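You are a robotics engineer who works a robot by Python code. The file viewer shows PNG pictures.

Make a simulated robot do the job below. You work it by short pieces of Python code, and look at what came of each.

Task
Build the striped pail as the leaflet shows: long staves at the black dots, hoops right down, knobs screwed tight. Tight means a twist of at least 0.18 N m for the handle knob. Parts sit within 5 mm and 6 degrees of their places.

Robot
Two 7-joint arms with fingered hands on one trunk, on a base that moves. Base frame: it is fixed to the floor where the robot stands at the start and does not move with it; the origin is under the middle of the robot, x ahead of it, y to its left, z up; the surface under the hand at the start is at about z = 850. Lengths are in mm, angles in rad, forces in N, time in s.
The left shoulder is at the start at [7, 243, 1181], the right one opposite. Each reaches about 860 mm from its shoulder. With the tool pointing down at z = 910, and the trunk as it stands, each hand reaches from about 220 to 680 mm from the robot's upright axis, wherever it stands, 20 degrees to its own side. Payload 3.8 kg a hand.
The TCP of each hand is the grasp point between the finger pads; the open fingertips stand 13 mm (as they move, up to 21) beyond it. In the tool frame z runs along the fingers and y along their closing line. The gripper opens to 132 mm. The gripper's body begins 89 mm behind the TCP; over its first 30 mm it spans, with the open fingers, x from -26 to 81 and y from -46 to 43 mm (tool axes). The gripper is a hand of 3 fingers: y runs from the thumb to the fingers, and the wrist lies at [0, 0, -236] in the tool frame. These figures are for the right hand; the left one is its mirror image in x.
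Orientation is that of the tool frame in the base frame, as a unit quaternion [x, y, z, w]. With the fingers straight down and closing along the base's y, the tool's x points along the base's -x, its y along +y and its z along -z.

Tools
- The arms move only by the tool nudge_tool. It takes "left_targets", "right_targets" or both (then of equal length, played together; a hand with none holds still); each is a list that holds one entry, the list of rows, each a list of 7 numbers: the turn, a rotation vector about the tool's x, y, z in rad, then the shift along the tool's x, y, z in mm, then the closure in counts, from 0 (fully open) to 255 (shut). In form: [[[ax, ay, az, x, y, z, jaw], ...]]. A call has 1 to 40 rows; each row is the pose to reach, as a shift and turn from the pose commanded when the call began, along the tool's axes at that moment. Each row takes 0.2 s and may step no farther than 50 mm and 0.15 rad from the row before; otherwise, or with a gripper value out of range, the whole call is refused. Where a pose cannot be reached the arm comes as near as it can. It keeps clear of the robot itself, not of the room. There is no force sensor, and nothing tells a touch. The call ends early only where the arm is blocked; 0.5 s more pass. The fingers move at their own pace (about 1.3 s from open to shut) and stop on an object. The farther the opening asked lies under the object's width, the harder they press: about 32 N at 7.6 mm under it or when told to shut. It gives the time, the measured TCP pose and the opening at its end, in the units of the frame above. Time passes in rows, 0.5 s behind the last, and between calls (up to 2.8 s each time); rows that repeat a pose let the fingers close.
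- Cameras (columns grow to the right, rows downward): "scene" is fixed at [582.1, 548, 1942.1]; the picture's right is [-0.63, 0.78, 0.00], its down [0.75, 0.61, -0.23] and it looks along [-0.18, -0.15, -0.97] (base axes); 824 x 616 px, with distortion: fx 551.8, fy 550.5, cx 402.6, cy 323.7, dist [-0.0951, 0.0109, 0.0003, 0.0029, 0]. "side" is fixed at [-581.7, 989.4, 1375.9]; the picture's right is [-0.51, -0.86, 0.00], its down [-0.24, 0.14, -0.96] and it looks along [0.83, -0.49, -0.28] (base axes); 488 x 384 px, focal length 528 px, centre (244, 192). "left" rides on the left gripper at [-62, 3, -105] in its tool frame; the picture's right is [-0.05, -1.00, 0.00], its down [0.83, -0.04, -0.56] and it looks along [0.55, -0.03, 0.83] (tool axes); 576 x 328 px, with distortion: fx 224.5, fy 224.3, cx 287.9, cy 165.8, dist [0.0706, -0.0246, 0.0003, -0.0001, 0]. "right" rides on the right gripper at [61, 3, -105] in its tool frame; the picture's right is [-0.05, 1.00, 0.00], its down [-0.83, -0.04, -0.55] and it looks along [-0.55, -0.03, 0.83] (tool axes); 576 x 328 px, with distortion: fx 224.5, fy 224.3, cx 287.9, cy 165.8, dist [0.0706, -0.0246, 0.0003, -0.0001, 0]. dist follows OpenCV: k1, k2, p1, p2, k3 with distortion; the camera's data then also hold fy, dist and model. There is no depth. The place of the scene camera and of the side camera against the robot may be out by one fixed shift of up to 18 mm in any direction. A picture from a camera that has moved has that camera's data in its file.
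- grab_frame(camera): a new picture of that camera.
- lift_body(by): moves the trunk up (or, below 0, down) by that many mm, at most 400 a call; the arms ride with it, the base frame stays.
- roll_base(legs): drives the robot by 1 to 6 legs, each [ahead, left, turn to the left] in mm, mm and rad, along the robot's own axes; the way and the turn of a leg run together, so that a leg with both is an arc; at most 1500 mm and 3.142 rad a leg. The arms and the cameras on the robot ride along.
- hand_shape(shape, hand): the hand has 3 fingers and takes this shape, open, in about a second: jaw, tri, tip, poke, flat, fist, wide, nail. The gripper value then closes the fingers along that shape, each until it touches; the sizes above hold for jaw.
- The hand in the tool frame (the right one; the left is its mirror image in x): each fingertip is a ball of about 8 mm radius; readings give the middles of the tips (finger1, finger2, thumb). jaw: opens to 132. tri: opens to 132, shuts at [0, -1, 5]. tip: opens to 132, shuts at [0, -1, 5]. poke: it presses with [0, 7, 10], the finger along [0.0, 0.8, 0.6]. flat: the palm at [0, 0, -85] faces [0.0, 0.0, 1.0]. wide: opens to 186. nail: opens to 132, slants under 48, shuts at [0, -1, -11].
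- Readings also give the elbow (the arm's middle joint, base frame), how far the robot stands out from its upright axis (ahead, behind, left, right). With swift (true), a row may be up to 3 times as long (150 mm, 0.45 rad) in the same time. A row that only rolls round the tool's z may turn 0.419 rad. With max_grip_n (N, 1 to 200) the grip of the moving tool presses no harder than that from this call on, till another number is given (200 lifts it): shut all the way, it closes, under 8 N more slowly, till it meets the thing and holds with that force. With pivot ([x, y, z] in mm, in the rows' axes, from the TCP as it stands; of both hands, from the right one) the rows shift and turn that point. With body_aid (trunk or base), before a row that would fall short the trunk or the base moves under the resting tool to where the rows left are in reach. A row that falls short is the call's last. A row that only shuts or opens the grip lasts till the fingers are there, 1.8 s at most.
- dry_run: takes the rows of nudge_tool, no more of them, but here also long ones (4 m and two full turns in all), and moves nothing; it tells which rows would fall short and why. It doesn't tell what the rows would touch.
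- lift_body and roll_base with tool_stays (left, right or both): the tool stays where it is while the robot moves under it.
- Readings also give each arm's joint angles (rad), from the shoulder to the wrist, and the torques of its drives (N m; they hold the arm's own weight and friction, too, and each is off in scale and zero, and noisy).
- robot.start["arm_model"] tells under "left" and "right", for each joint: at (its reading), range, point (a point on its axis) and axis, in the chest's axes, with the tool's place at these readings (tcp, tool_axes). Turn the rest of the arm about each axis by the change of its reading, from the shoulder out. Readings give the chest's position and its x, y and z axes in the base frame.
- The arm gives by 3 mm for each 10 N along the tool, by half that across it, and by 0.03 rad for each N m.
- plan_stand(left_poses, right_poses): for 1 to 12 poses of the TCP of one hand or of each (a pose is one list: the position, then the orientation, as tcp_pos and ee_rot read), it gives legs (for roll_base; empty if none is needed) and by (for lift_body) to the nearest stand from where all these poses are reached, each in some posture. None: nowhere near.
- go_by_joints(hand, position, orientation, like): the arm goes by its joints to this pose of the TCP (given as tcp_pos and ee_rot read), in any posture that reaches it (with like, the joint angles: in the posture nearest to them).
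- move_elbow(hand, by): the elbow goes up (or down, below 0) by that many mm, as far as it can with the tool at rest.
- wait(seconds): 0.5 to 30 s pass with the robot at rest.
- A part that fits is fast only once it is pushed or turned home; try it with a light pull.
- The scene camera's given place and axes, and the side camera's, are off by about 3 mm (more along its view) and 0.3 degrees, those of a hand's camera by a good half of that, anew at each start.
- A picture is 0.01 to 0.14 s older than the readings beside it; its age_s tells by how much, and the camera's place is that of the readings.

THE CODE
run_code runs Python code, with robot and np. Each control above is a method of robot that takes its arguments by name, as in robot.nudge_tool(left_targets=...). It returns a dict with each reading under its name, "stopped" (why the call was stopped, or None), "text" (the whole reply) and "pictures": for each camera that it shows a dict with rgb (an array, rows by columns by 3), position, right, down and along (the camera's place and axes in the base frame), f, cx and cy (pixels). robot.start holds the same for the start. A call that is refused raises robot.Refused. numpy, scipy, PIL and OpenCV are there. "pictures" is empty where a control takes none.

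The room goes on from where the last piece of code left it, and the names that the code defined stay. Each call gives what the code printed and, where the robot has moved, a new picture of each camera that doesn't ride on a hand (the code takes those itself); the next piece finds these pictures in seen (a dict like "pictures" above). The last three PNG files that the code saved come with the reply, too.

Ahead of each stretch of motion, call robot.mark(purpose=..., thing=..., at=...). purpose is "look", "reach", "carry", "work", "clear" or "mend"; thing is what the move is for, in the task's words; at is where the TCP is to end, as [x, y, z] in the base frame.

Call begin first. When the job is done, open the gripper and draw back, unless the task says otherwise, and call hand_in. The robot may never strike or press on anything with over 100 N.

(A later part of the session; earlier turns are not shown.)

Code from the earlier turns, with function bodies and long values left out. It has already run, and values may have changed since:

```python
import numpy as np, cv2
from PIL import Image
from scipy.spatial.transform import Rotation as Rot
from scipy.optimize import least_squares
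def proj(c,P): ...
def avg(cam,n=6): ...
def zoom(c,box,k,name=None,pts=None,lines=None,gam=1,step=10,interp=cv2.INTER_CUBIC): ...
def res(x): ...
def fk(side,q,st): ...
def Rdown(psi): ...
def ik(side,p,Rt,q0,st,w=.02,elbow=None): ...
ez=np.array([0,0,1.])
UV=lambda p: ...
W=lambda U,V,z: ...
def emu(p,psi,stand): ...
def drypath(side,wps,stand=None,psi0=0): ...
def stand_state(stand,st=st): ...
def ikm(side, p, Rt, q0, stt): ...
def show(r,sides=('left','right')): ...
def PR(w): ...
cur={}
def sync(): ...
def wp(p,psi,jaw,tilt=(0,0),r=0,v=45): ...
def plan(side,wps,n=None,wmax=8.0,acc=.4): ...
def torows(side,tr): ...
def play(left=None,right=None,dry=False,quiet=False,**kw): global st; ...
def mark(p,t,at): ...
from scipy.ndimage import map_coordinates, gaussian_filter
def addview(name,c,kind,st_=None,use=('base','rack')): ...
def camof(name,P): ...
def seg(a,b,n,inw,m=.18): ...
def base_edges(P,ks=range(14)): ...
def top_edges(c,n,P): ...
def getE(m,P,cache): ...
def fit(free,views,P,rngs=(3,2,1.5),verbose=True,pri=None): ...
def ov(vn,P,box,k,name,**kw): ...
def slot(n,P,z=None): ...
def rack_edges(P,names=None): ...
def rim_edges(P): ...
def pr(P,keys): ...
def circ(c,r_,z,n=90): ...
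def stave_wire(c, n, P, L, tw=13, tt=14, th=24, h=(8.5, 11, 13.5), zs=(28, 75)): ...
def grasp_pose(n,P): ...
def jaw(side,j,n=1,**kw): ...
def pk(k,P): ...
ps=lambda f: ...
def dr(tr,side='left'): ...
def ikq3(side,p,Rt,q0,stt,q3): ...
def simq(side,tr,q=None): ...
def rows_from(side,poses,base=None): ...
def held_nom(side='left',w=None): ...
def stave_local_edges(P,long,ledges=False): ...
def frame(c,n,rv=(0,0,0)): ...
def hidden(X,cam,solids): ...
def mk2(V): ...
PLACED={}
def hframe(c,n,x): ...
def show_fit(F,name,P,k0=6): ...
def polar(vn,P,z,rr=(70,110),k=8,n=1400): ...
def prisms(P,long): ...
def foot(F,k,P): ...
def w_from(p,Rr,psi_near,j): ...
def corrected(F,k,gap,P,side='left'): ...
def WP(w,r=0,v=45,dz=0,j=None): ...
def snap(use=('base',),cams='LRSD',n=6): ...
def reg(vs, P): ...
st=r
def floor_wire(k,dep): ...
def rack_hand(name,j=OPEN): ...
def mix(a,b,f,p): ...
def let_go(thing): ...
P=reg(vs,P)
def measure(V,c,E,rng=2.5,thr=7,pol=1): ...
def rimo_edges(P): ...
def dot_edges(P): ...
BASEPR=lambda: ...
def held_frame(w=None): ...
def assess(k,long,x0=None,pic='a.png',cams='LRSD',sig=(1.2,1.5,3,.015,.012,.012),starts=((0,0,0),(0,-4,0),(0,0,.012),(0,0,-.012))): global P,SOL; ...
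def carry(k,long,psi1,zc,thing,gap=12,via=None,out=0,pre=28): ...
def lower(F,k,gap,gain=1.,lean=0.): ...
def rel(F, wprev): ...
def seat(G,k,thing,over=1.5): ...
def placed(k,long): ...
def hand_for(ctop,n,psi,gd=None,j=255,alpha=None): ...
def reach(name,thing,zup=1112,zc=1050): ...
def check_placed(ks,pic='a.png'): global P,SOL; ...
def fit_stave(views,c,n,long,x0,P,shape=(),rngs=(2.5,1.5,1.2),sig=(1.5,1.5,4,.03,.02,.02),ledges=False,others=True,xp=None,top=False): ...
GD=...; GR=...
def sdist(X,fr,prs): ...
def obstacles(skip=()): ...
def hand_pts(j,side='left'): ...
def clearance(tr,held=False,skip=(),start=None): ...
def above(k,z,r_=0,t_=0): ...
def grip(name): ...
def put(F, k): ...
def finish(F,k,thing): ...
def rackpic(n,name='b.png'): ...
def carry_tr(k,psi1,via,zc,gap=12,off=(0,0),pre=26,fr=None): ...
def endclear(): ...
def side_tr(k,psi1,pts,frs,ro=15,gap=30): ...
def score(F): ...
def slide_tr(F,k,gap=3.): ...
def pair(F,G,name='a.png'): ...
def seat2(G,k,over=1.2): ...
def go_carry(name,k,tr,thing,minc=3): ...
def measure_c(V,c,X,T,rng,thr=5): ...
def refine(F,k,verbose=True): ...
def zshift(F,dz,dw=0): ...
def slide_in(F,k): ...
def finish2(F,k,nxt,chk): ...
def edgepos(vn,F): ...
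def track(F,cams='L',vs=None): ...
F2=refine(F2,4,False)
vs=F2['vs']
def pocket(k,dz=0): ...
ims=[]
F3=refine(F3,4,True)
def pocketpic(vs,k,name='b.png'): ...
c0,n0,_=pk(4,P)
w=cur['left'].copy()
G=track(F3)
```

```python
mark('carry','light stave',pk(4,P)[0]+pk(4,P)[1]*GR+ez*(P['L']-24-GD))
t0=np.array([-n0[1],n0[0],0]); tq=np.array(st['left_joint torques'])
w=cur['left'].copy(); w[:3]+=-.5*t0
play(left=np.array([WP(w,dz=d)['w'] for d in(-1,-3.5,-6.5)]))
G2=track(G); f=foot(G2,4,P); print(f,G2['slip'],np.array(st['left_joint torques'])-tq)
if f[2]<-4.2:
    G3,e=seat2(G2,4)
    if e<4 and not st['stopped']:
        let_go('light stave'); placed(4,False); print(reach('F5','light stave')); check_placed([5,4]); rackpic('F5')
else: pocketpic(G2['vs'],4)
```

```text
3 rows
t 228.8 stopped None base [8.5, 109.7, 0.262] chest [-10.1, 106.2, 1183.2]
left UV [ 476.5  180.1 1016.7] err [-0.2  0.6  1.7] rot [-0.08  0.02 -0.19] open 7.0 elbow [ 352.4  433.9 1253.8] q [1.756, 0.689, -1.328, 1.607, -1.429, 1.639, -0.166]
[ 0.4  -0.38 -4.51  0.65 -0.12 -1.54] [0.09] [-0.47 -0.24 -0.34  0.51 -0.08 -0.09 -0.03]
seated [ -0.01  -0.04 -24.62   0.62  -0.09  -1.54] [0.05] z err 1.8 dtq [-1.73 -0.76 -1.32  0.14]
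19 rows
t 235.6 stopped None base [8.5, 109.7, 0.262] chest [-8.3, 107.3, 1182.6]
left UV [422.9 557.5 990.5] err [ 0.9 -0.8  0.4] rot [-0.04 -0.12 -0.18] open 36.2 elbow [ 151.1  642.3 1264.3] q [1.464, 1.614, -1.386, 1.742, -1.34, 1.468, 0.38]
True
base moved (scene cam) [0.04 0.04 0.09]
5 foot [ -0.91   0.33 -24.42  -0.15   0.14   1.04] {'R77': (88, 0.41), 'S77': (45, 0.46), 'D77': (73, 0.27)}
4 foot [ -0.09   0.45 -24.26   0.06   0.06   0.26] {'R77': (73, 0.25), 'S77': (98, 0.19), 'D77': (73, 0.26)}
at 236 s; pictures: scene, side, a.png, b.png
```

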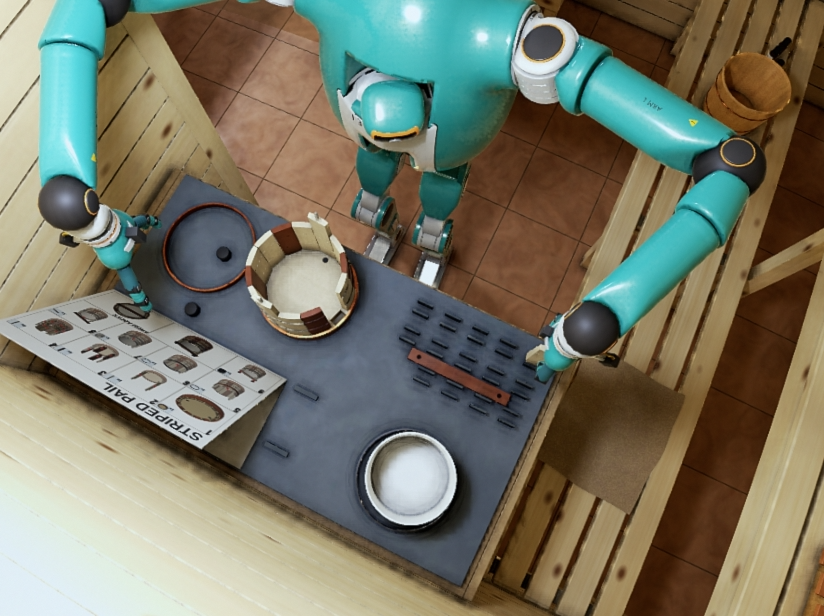

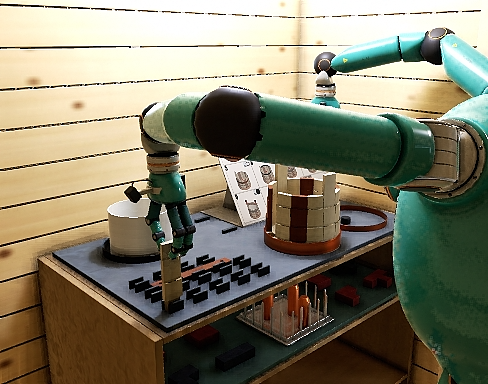

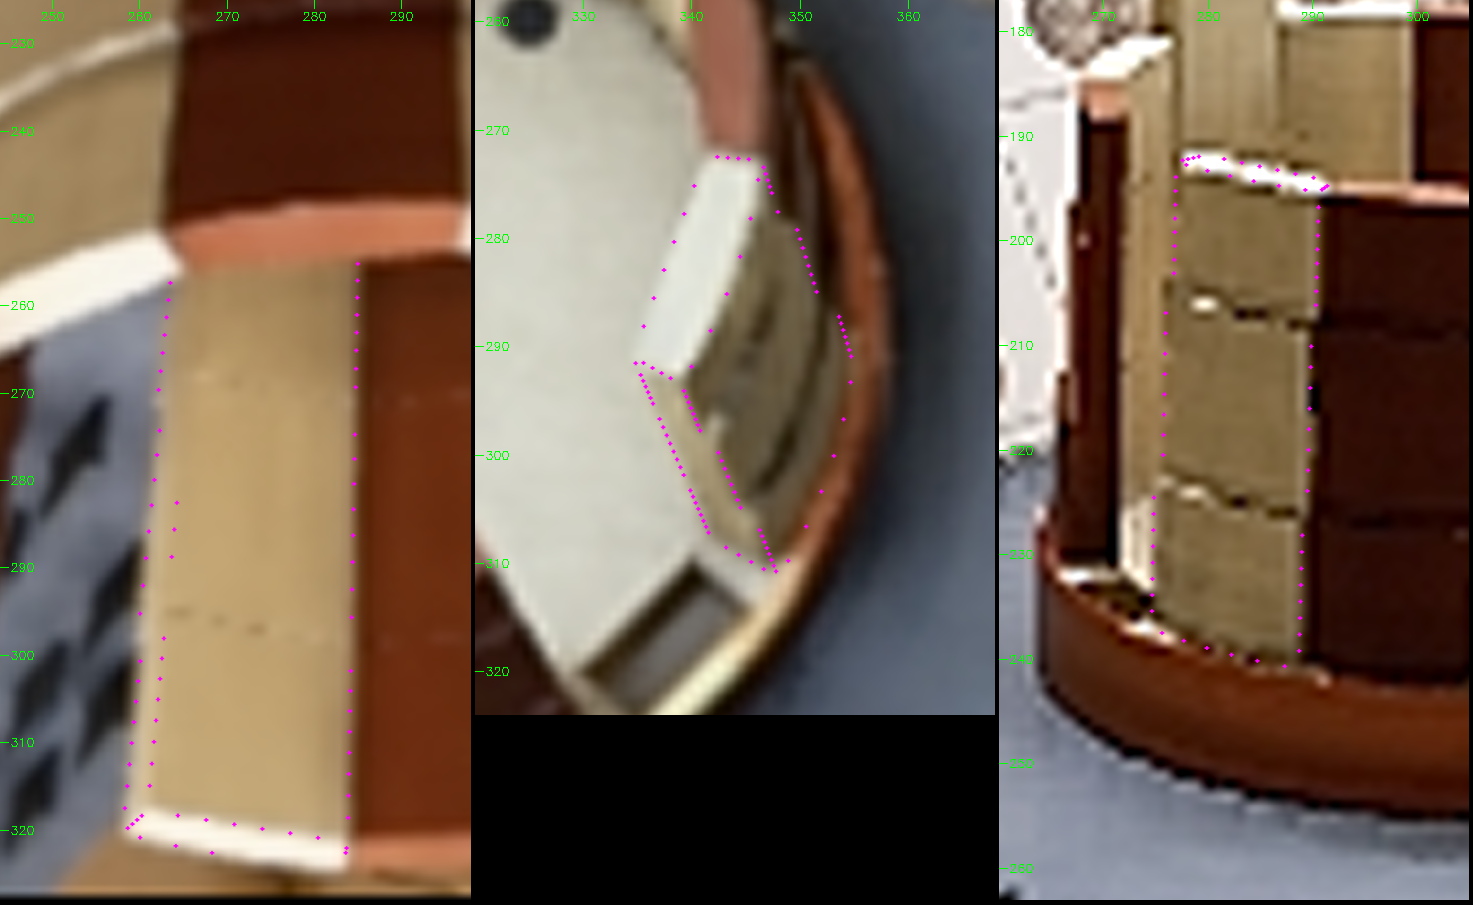

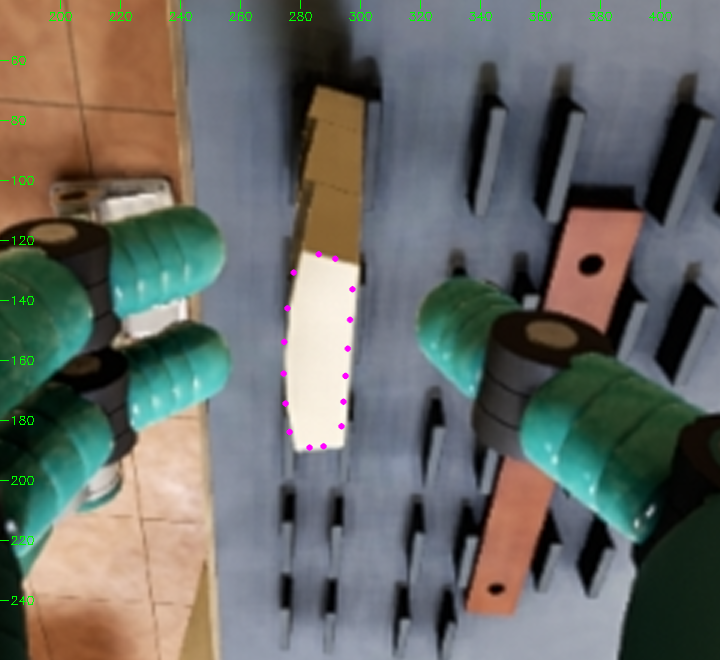

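```python
KEEP={'F5':dict(L=avg('left',12),S=avg('scene',12),D=avg('side',12),R=avg('right',12),st=st)}
Image.fromarray(KEEP['F5']['L']['rgb']).resize((1728,984),Image.BICUBIC).save('b.png')
grip('F5'); a=cur['left'][:3]
tr=side_tr(3,pk(3,P)[2]-90,[np.r_[a[:2],1056],above(3,1058,48,0)],[.02,1])
F=go_carry('F5',3,tr,'light stave')
```

```text
grip 5.0 [[-12.1, 10.3, 4.8], [12.4, 10.1, 4.4], [-0.1, -11.4, 4.3]]
20 {('held', 4): (4.6, 19), ('held', 2): (4.6, 19)}
20 rows
t 241.6 stopped None base [8.5, 109.7, 0.262] chest [-9.1, 107.4, 1183.1]
left UV [ 519.  195. 1053.] err [1.1 0.8 0.8] rot [ 0.24 -0.34  0.24] open 5.8 elbow [ 350.4  430.6 1263.4] q [1.775, 0.696, -1.276, 1.45, -1.44, 1.681, -0.782]
x [ 1.885 -0.668  0.731 -0.01   0.018 -0.03 ] {'L78': (71, 0.56), 'R78': (23, 1.01), 'S78': (50, 0.29), 'D78': (80, 0.26)} 
foot [17.09  1.82 30.76 -0.57  1.01 -1.71] view corr [np.float64(-0.3), np.float64(-0.4), np.float64(-0.1), np.float64(-0.4), np.float64(0.3), np.float64(-0.2)]
refined [ 1.828 -0.263  1.804 -0.006  0.015 -0.03 ] [17.64  1.88 31.82 -0.32  0.87 -1.7 ] [47.1, 16.1, 38.5, 69.2]
at 242 s; pictures: scene, side, b.png, a.png
```

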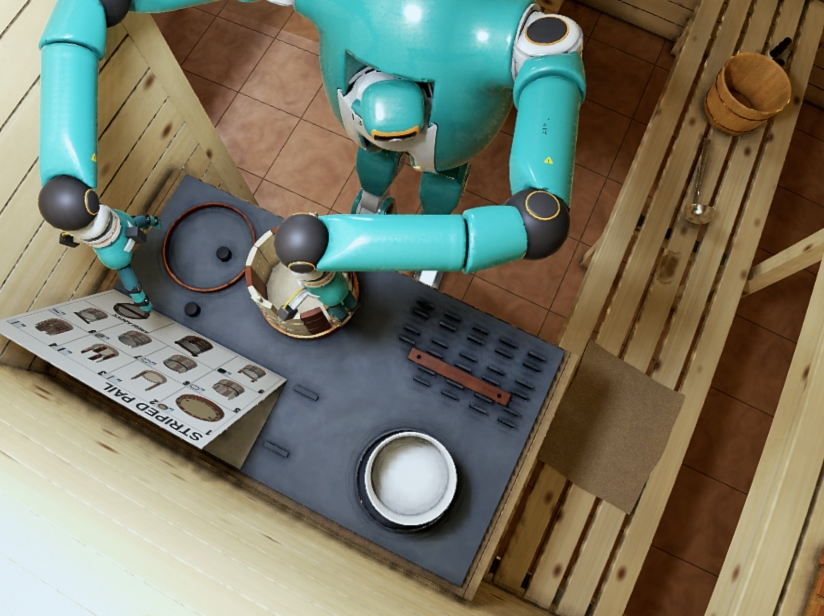

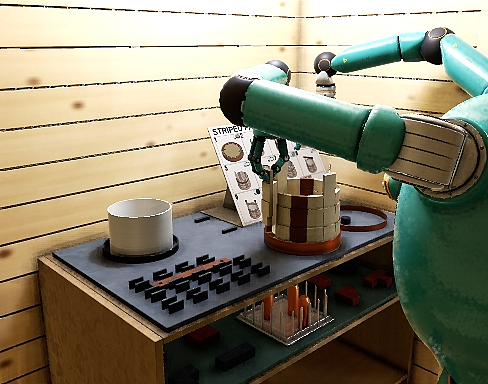

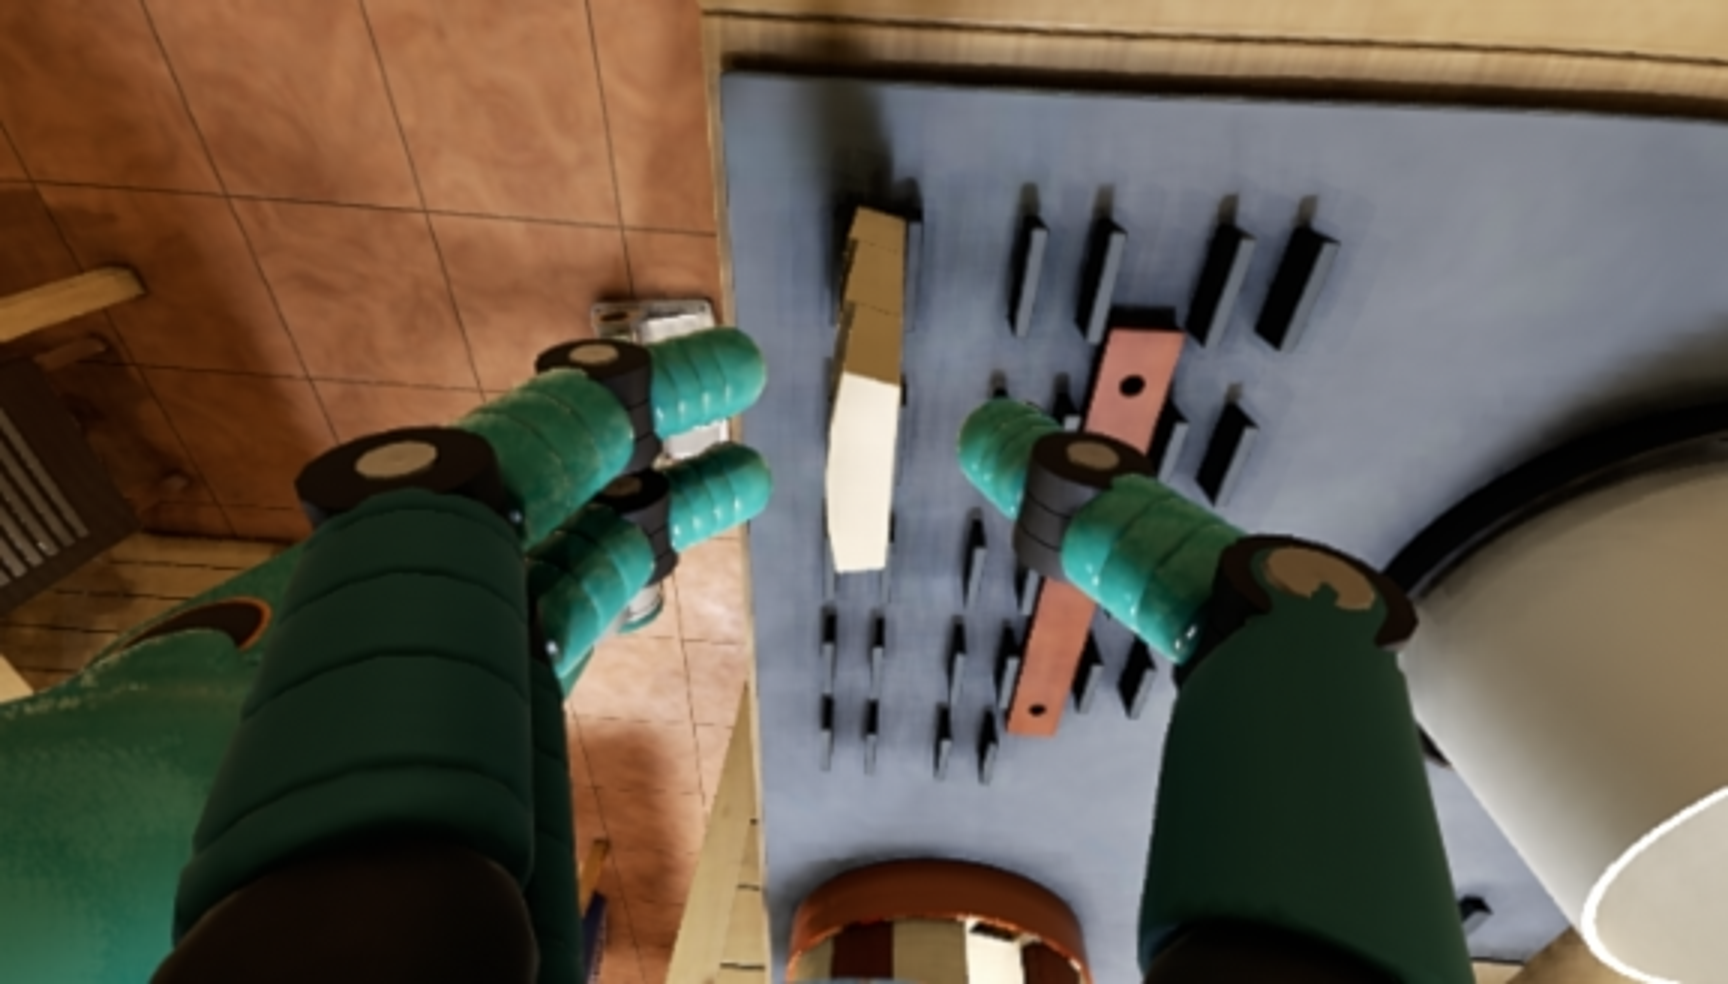

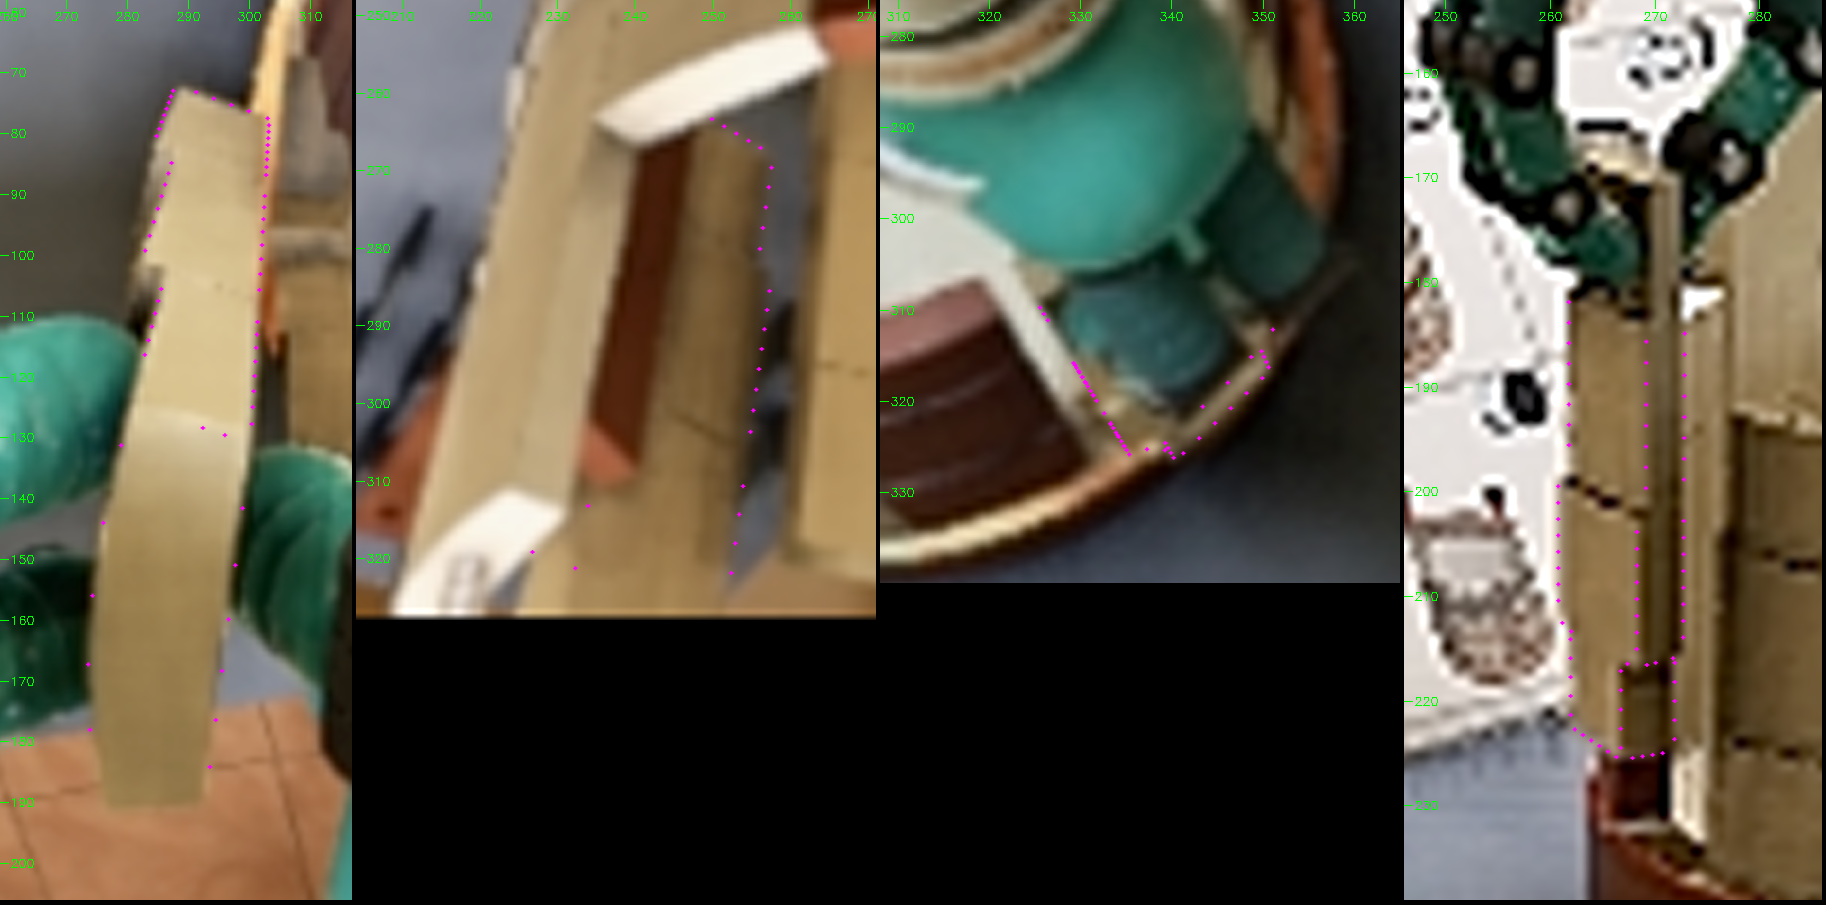

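```python
F=zshift(F,-.5)
G,ok=slide_in(F,3)
print(ok)
if ok:
    G3,e=seat2(G,3); print(e,st['stopped'])
```

```text
mouth [-0.83  1.15  2.41 -0.33  0.35 -0.31] [0.15]
tq [16.23, 5.86, 5.55, -0.93, -0.25, -0.19, -0.07]
in [-0.73  0.08 -5.68 -0.23  0.38 -0.35] [0.35] [-0.08 -0.02 -0.08  0.14]
True
seated [ -1.07   0.31 -24.4   -0.3    0.25  -0.34] [-0.09] z err 0.7 dtq [-0.34 -1.31 -0.13 -0.2 ]
0.6814264976054574 None
at 246 s; pictures: scene, side, c.png
```

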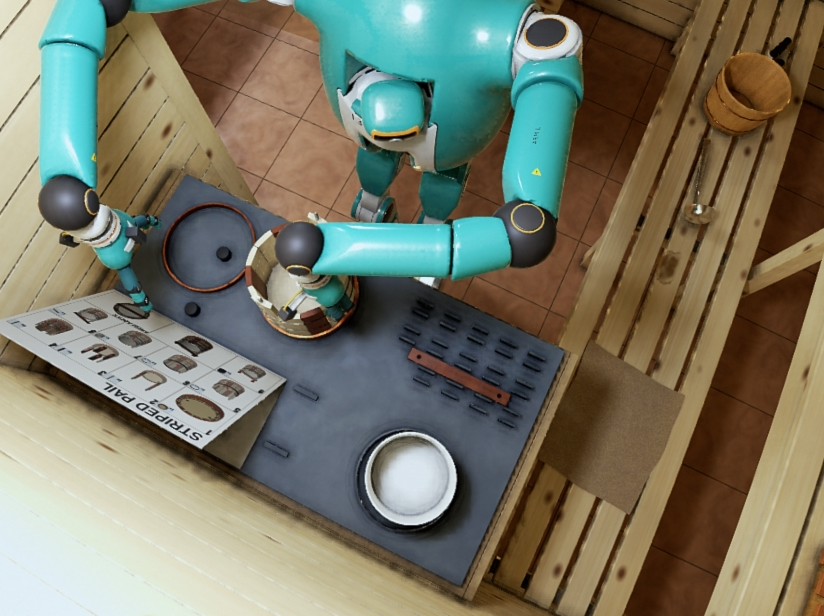

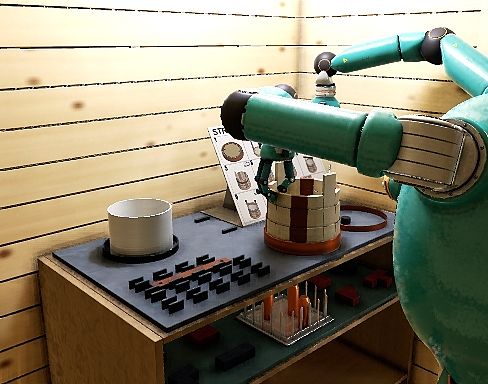

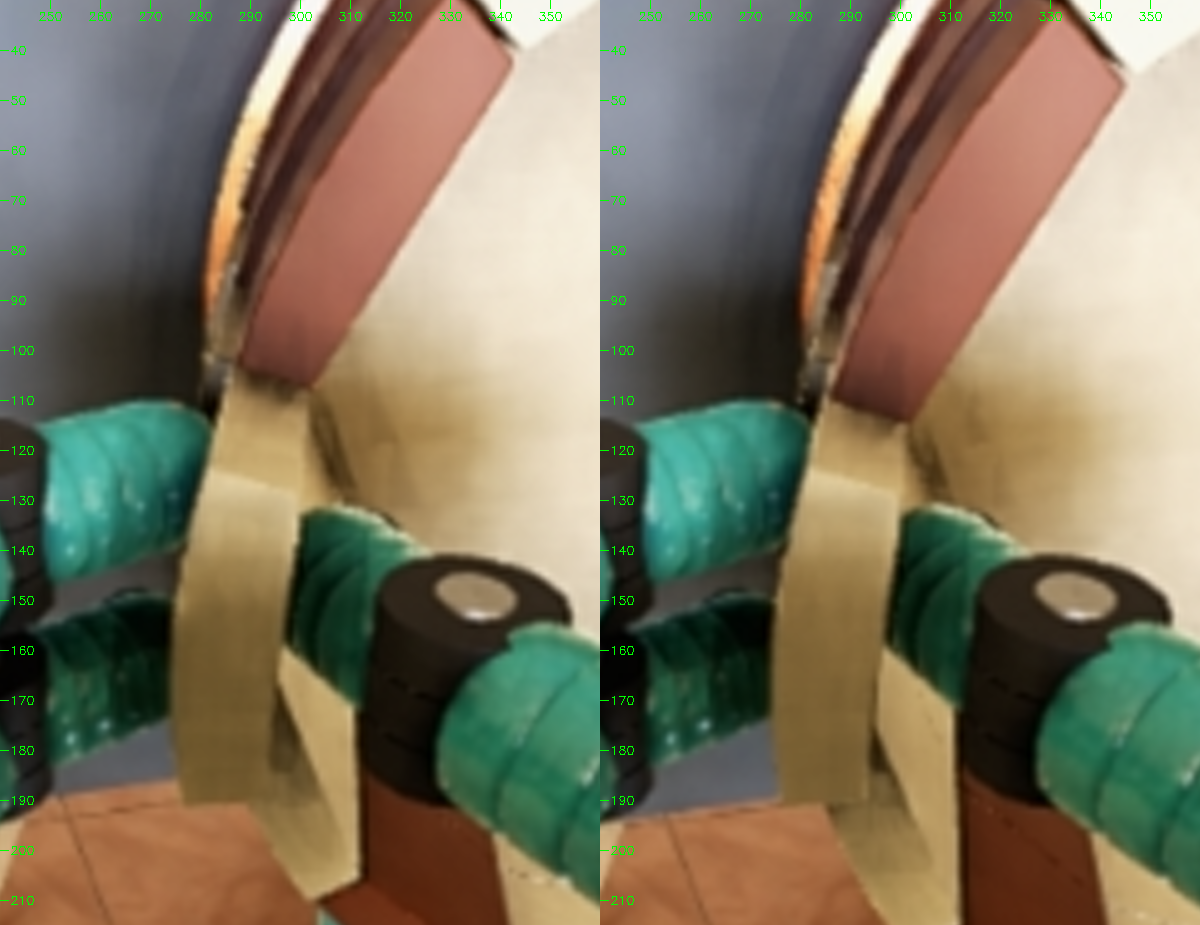

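```python
cR=avg('right',16); cS=avg('scene',8); cD=avg('side',8)
Image.fromarray(cR['rgb']).resize((1728,984),Image.BICUBIC).save('a.png')
zoom(cS,(340,410,480,550),7,'b.png',gam=.6)
zoom(cD,(90,185,260,325),7,'c.png',gam=.6)
```

```text
at 246 s; pictures: a.png, b.png, c.png
```

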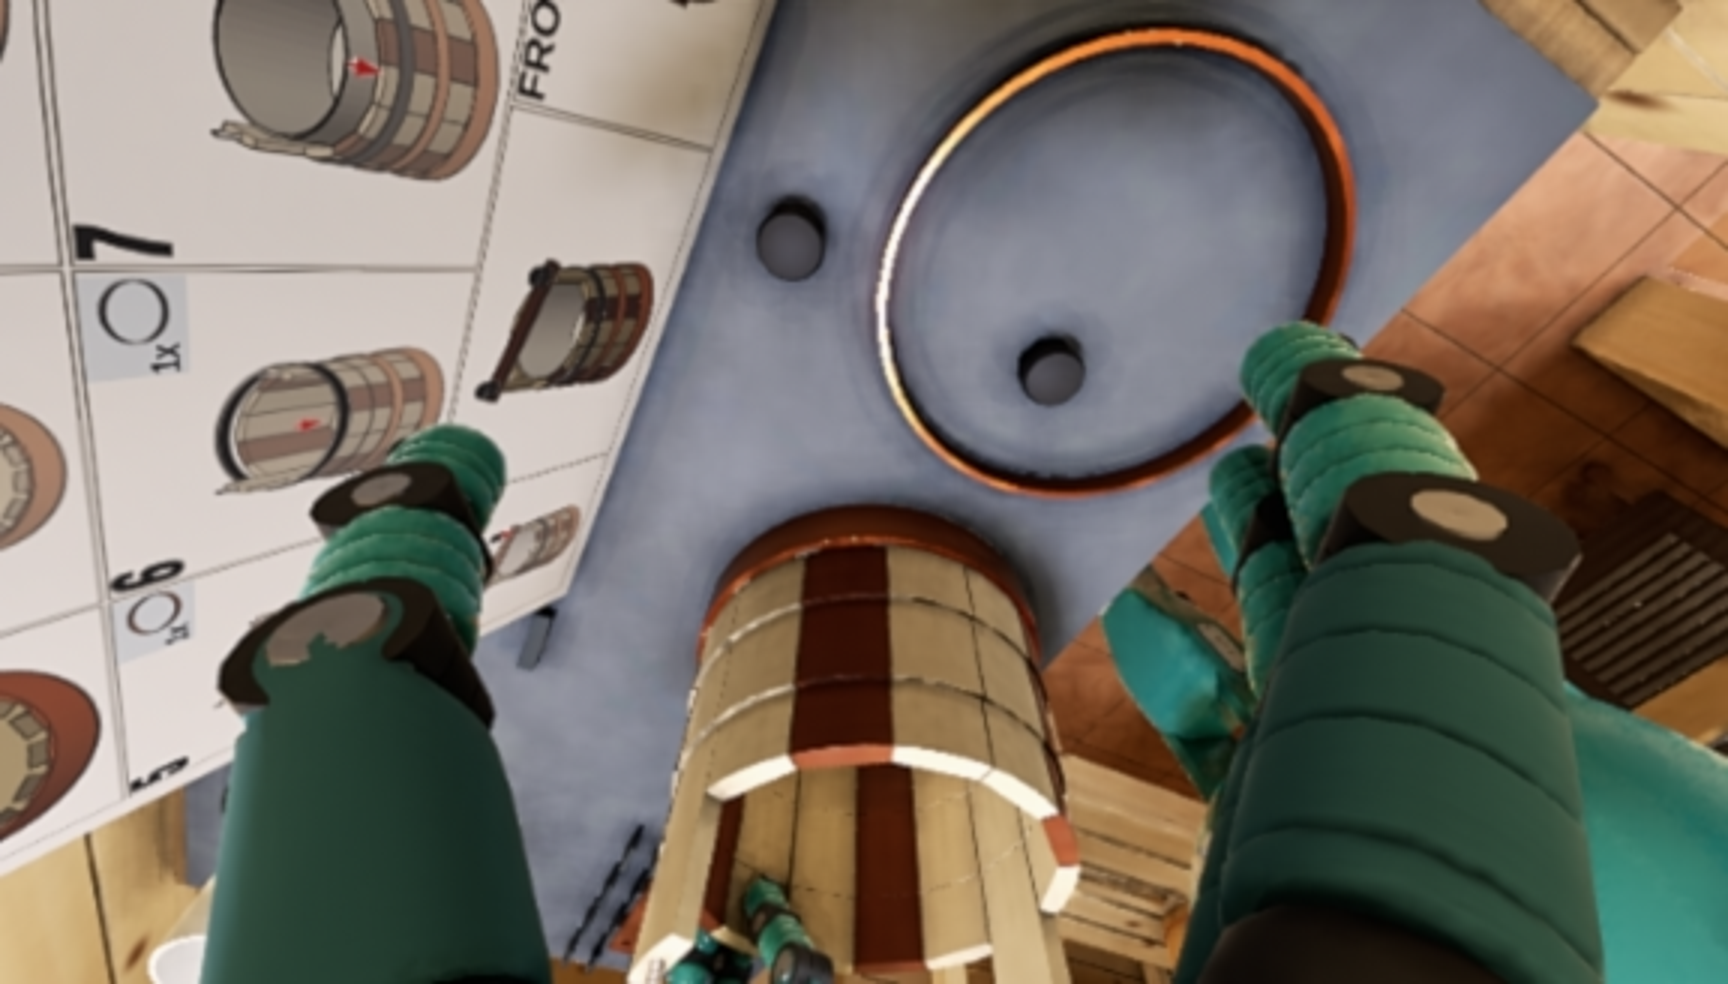

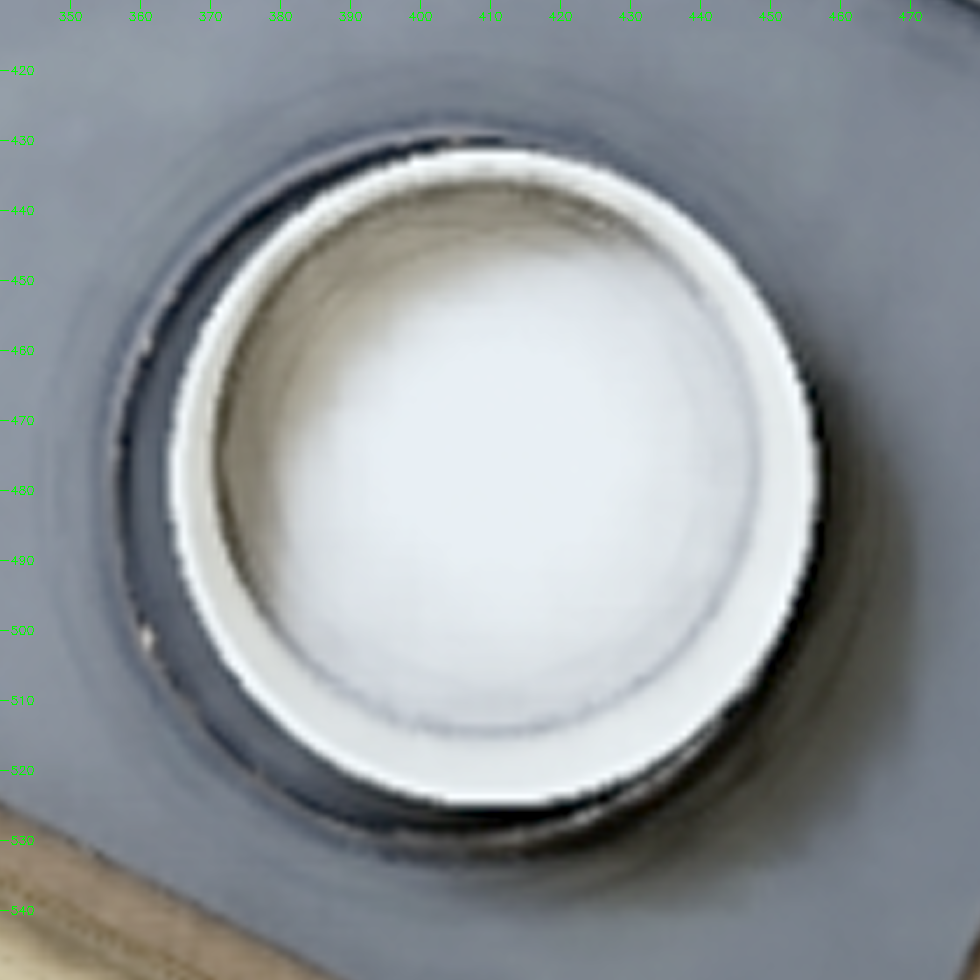

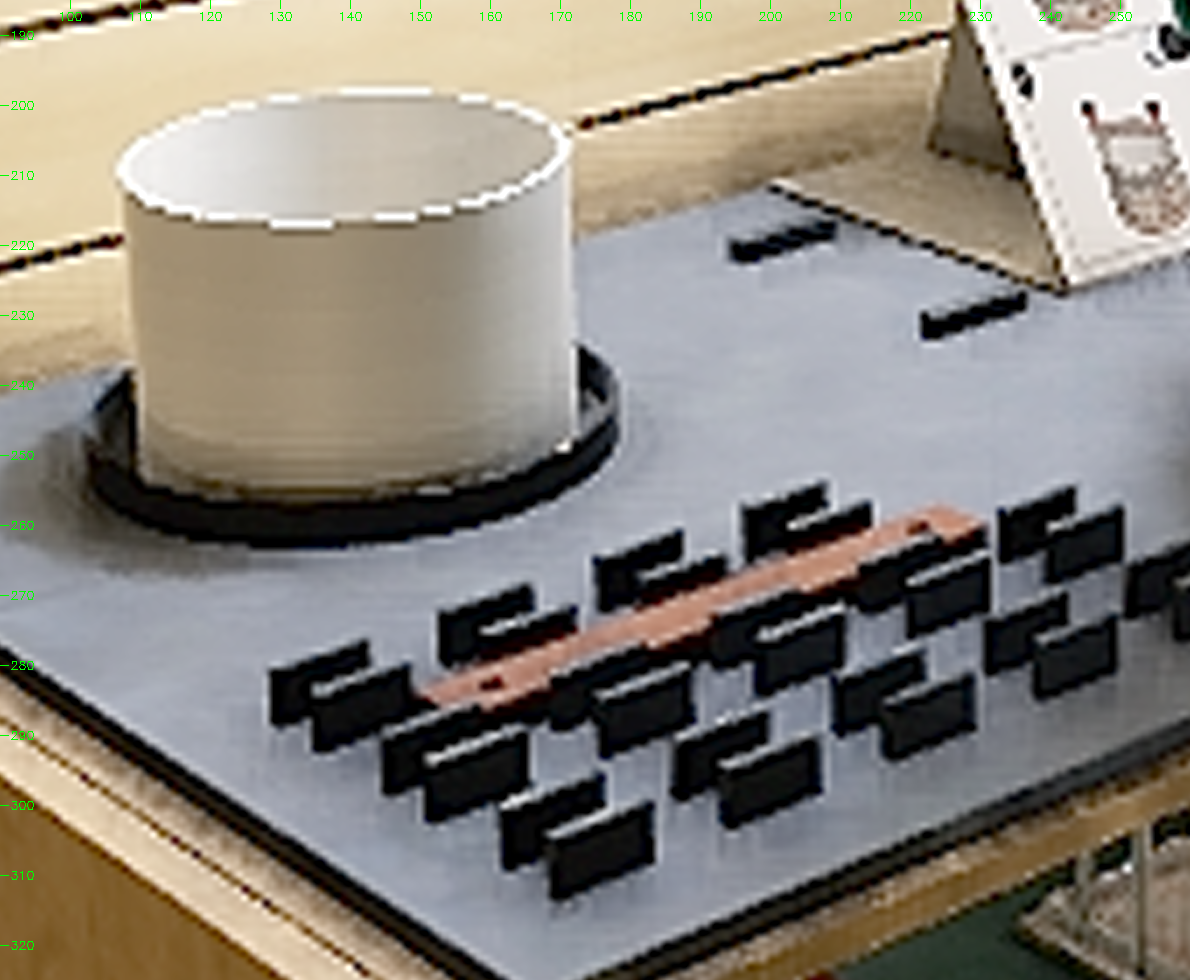

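```python
MAT=861.7
def ring_sil(cam,c,ri,ro,h,Rm=np.eye(3),n=120,parts='oi'):
    # silhouette edges of a ring (c = centre of its bottom), returns X,T,outward direction (away from the ring's body), tag
    a=np.linspace(0,2*np.pi,n,endpoint=False); N=np.c_[np.cos(a),np.sin(a),0*a]@Rm.T; T=np.c_[-np.sin(a),np.cos(a),0*a]@Rm.T; up=Rm[:,2]
    out=[]
    if 'o' in parts:
        X=c+N*ro; vis=((cam-X)*N).sum(1)>0; out.append((np.where(vis[:,None],X,X+up*h),T,N,np.where(vis,0,1)))
    if 'i' in parts:
        X=c+N*ri; vis=((cam-X)*N).sum(1)<0; out.append((np.where(vis[:,None],X,X+up*h),T,-N,np.where(vis,2,3)))
    return [np.concatenate(x) for x in zip(*out)]
def edge_find(c,X,T,Nout,rng=2.5,thr=6,feat=None,mask=None):
    uv=proj(c,X); tv=proj(c,X+T*.5)-uv; tv/=np.linalg.norm(tv,axis=1,keepdims=True)+1e-9; nv=np.c_[-tv[:,1],tv[:,0]]
    nv*=np.sign(((proj(c,X+Nout*.5)-uv)*nv).sum(1))[:,None]
    H,Wd=c['rgb'].shape[:2]; ok=(uv[:,0]>4)&(uv[:,0]<Wd-5)&(uv[:,1]>4)&(uv[:,1]<H-5)
    s=np.arange(-rng-.5,rng+.51,.1); Q=uv[:,None]+nv[:,None]*s[None,:,None]
    ch=gaussian_filter(feat(c['rgb'].astype(float)),.4)
    I=sum(map_coordinates(ch,[Q[...,1]+d*tv[:,1:2],Q[...,0]+d*tv[:,0:1]],order=3,mode='nearest') for d in(-1,0,1))/3
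    G=I[:,10:]-I[:,:-10]; ss=s[5:-5]
    lm=np.zeros_like(G,bool); lm[:,1:-1]=(G[:,1:-1]>=G[:,2:])&(G[:,1:-1]>G[:,:-2])&(G[:,1:-1]>thr)
    sc=np.where(lm,np.sqrt(np.abs(G))*np.exp(-(ss/rng)**2),0); j=sc.argmax(1); ok&=sc.max(1)>0
    rgb=c['rgb'].astype(float); m=cv2.dilate(((rgb[...,1]>rgb[...,0]*1.2+4)&(rgb[...,1]>rgb[...,2]*1.0)).astype(np.uint8),np.ones((7,7)))
    ui=np.clip(uv.round().astype(int),0,[Wd-1,H-1]); ok&=m[ui[:,1],ui[:,0]]==0
    return ok,uv+nv*ss[j][:,None],nv
fblue=lambda im:im[...,2]-.35*im[...,0]
def fit_ring(cams,x0,free,feat=fblue,sol=None,rngs=(4,2.5,1.5),parts='oi',pri=None,thr=6,sel=None):
    # x: cx,cy,z,ri,ro,h,tx,ty,bias
    x=np.array(x0,float)
    def geo(c,x): return ring_sil(c['position'],x[:3],x[3],x[4],x[5],Rot.from_rotvec([np.radians(x[6]),np.radians(x[7]),0]).as_matrix(),parts=parts)
    for rng in rngs:
        Ms=[]
        for ci,c in enumerate(cams):
            X,T,N,tag=geo(c,x); ok,q,nv=edge_find(c,X,T,N,rng,thr,feat)
            if sol: ok&=~hidden(X+ez*.2+N*1.5,c['position'],sol)
            if sel: ok&=sel(ci,X,tag)
            Ms.append((ok,q[ok],nv[ok],tag[ok]))
        def res(y):
            z=x.copy(); z[free]=y
            return [((proj(c,geo(c,z)[0][ok])-q)*nv).sum(1)+z[8] for c,(ok,q,nv,tag) in zip(cams,Ms)]
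        def f(y):
            d=np.concatenate(res(y))/.35; z=x.copy(); z[free]=y
            return np.r_[np.sign(d)*np.sqrt(np.log1p(d*d)),[(z[k]-m)/s for k,(m,s) in (pri or {}).items()]]
        o=least_squares(f,x[free],x_scale=1.); x[free]=o.x
    R_=res(x[free]); print(np.round(x,2),'UV',UV(x[:3]),[(len(d),[round(float(np.median(d[M[3]==t])),2) if (M[3]==t).any() else None for t in range(4)],round(float(np.median(np.abs(d))),2) if len(d) else None) for d,M in zip(R_,Ms)])
    return x,Ms
def ring_pic(cams,x,Ms,name,k=None,gam=.7,H=900):
    ims=[]
    for c,M in zip(cams,Ms):
        Rm=Rot.from_rotvec([np.radians(x[6]),np.radians(x[7]),0]).as_matrix()
        X=ring_sil(c['position'],x[:3],x[3],x[4],x[5],Rm)[0]; uv=proj(c,X); uv=uv[uv[:,0]>-1e3]
        Hh,Ww=c['rgb'].shape[:2]; lo=np.maximum(uv.min(0)-6,0); hi=np.minimum(uv.max(0)+6,[Ww,Hh]); kk=H/max(hi-lo)
        im=zoom(c,(*lo,*hi),kk,gam=gam)
        for p in (proj(c,X)-lo.astype(int))*kk: cv2.circle(im,(int(p[0]*16),int(p[1]*16)),24,(255,0,255),-1,cv2.LINE_AA,4)
        ims.append(np.pad(im,((0,H+20-im.shape[0]),(0,4),(0,0))))
    Image.fromarray(np.hstack(ims)).save(name)
vs=snap(use=('rimo','dots'),cams='RSD',n=16); SOL=list(PLACED.values()); P=reg(vs,P); print(vs,[round(P['v%s_%d'%(vs[0],i)],3) for i in range(6)])
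cams=[camof(vs[0],P),camof(vs[1],P)]+[camof(n_,P) for n_ in('R0','R1','R2')]
for c in cams: print(UV(c['position']))
xc,Ms=fit_ring(cams,[*W(495,-144,MAT),96,100,14,0,0,0],[0,1,3,4,5],sol=None)
ring_pic(cams[:2],xc,Ms[:2],'a.png'); ring_pic(cams[2:],xc,Ms[2:],'b.png',H=640)
```

```text
['R82', 'S82', 'D82'] [np.float64(0.592), np.float64(-0.308), np.float64(-0.551), np.float64(-0.001), np.float64(-0.001), np.float64(-0.0)]
[ 628.2 -176.3 1168.8]
[ 686.6  407.5 1932.3]
[ 379.6  -22.9 1269.7]
[ 403.1  184.8 1269.4]
[ 628.6 -176.  1168. ]
[511.94 -28.51 861.7   92.96  98.5   14.21   0.     0.     0.  ] UV [ 493.4 -139.5  861.7] [(144, [0.14, 0.23, 0.25, -0.18], 0.65), (201, [-0.06, -0.3, -0.02, -0.38], 0.31), (212, [-0.44, 0.99, 0.39, -0.7], 0.7), (218, [-0.16, 1.15, 0.37, -0.09], 0.41), (138, [-0.06, 0.24, 0.35, -0.37], 0.61)]
at 246 s; pictures: a.png, b.png
```

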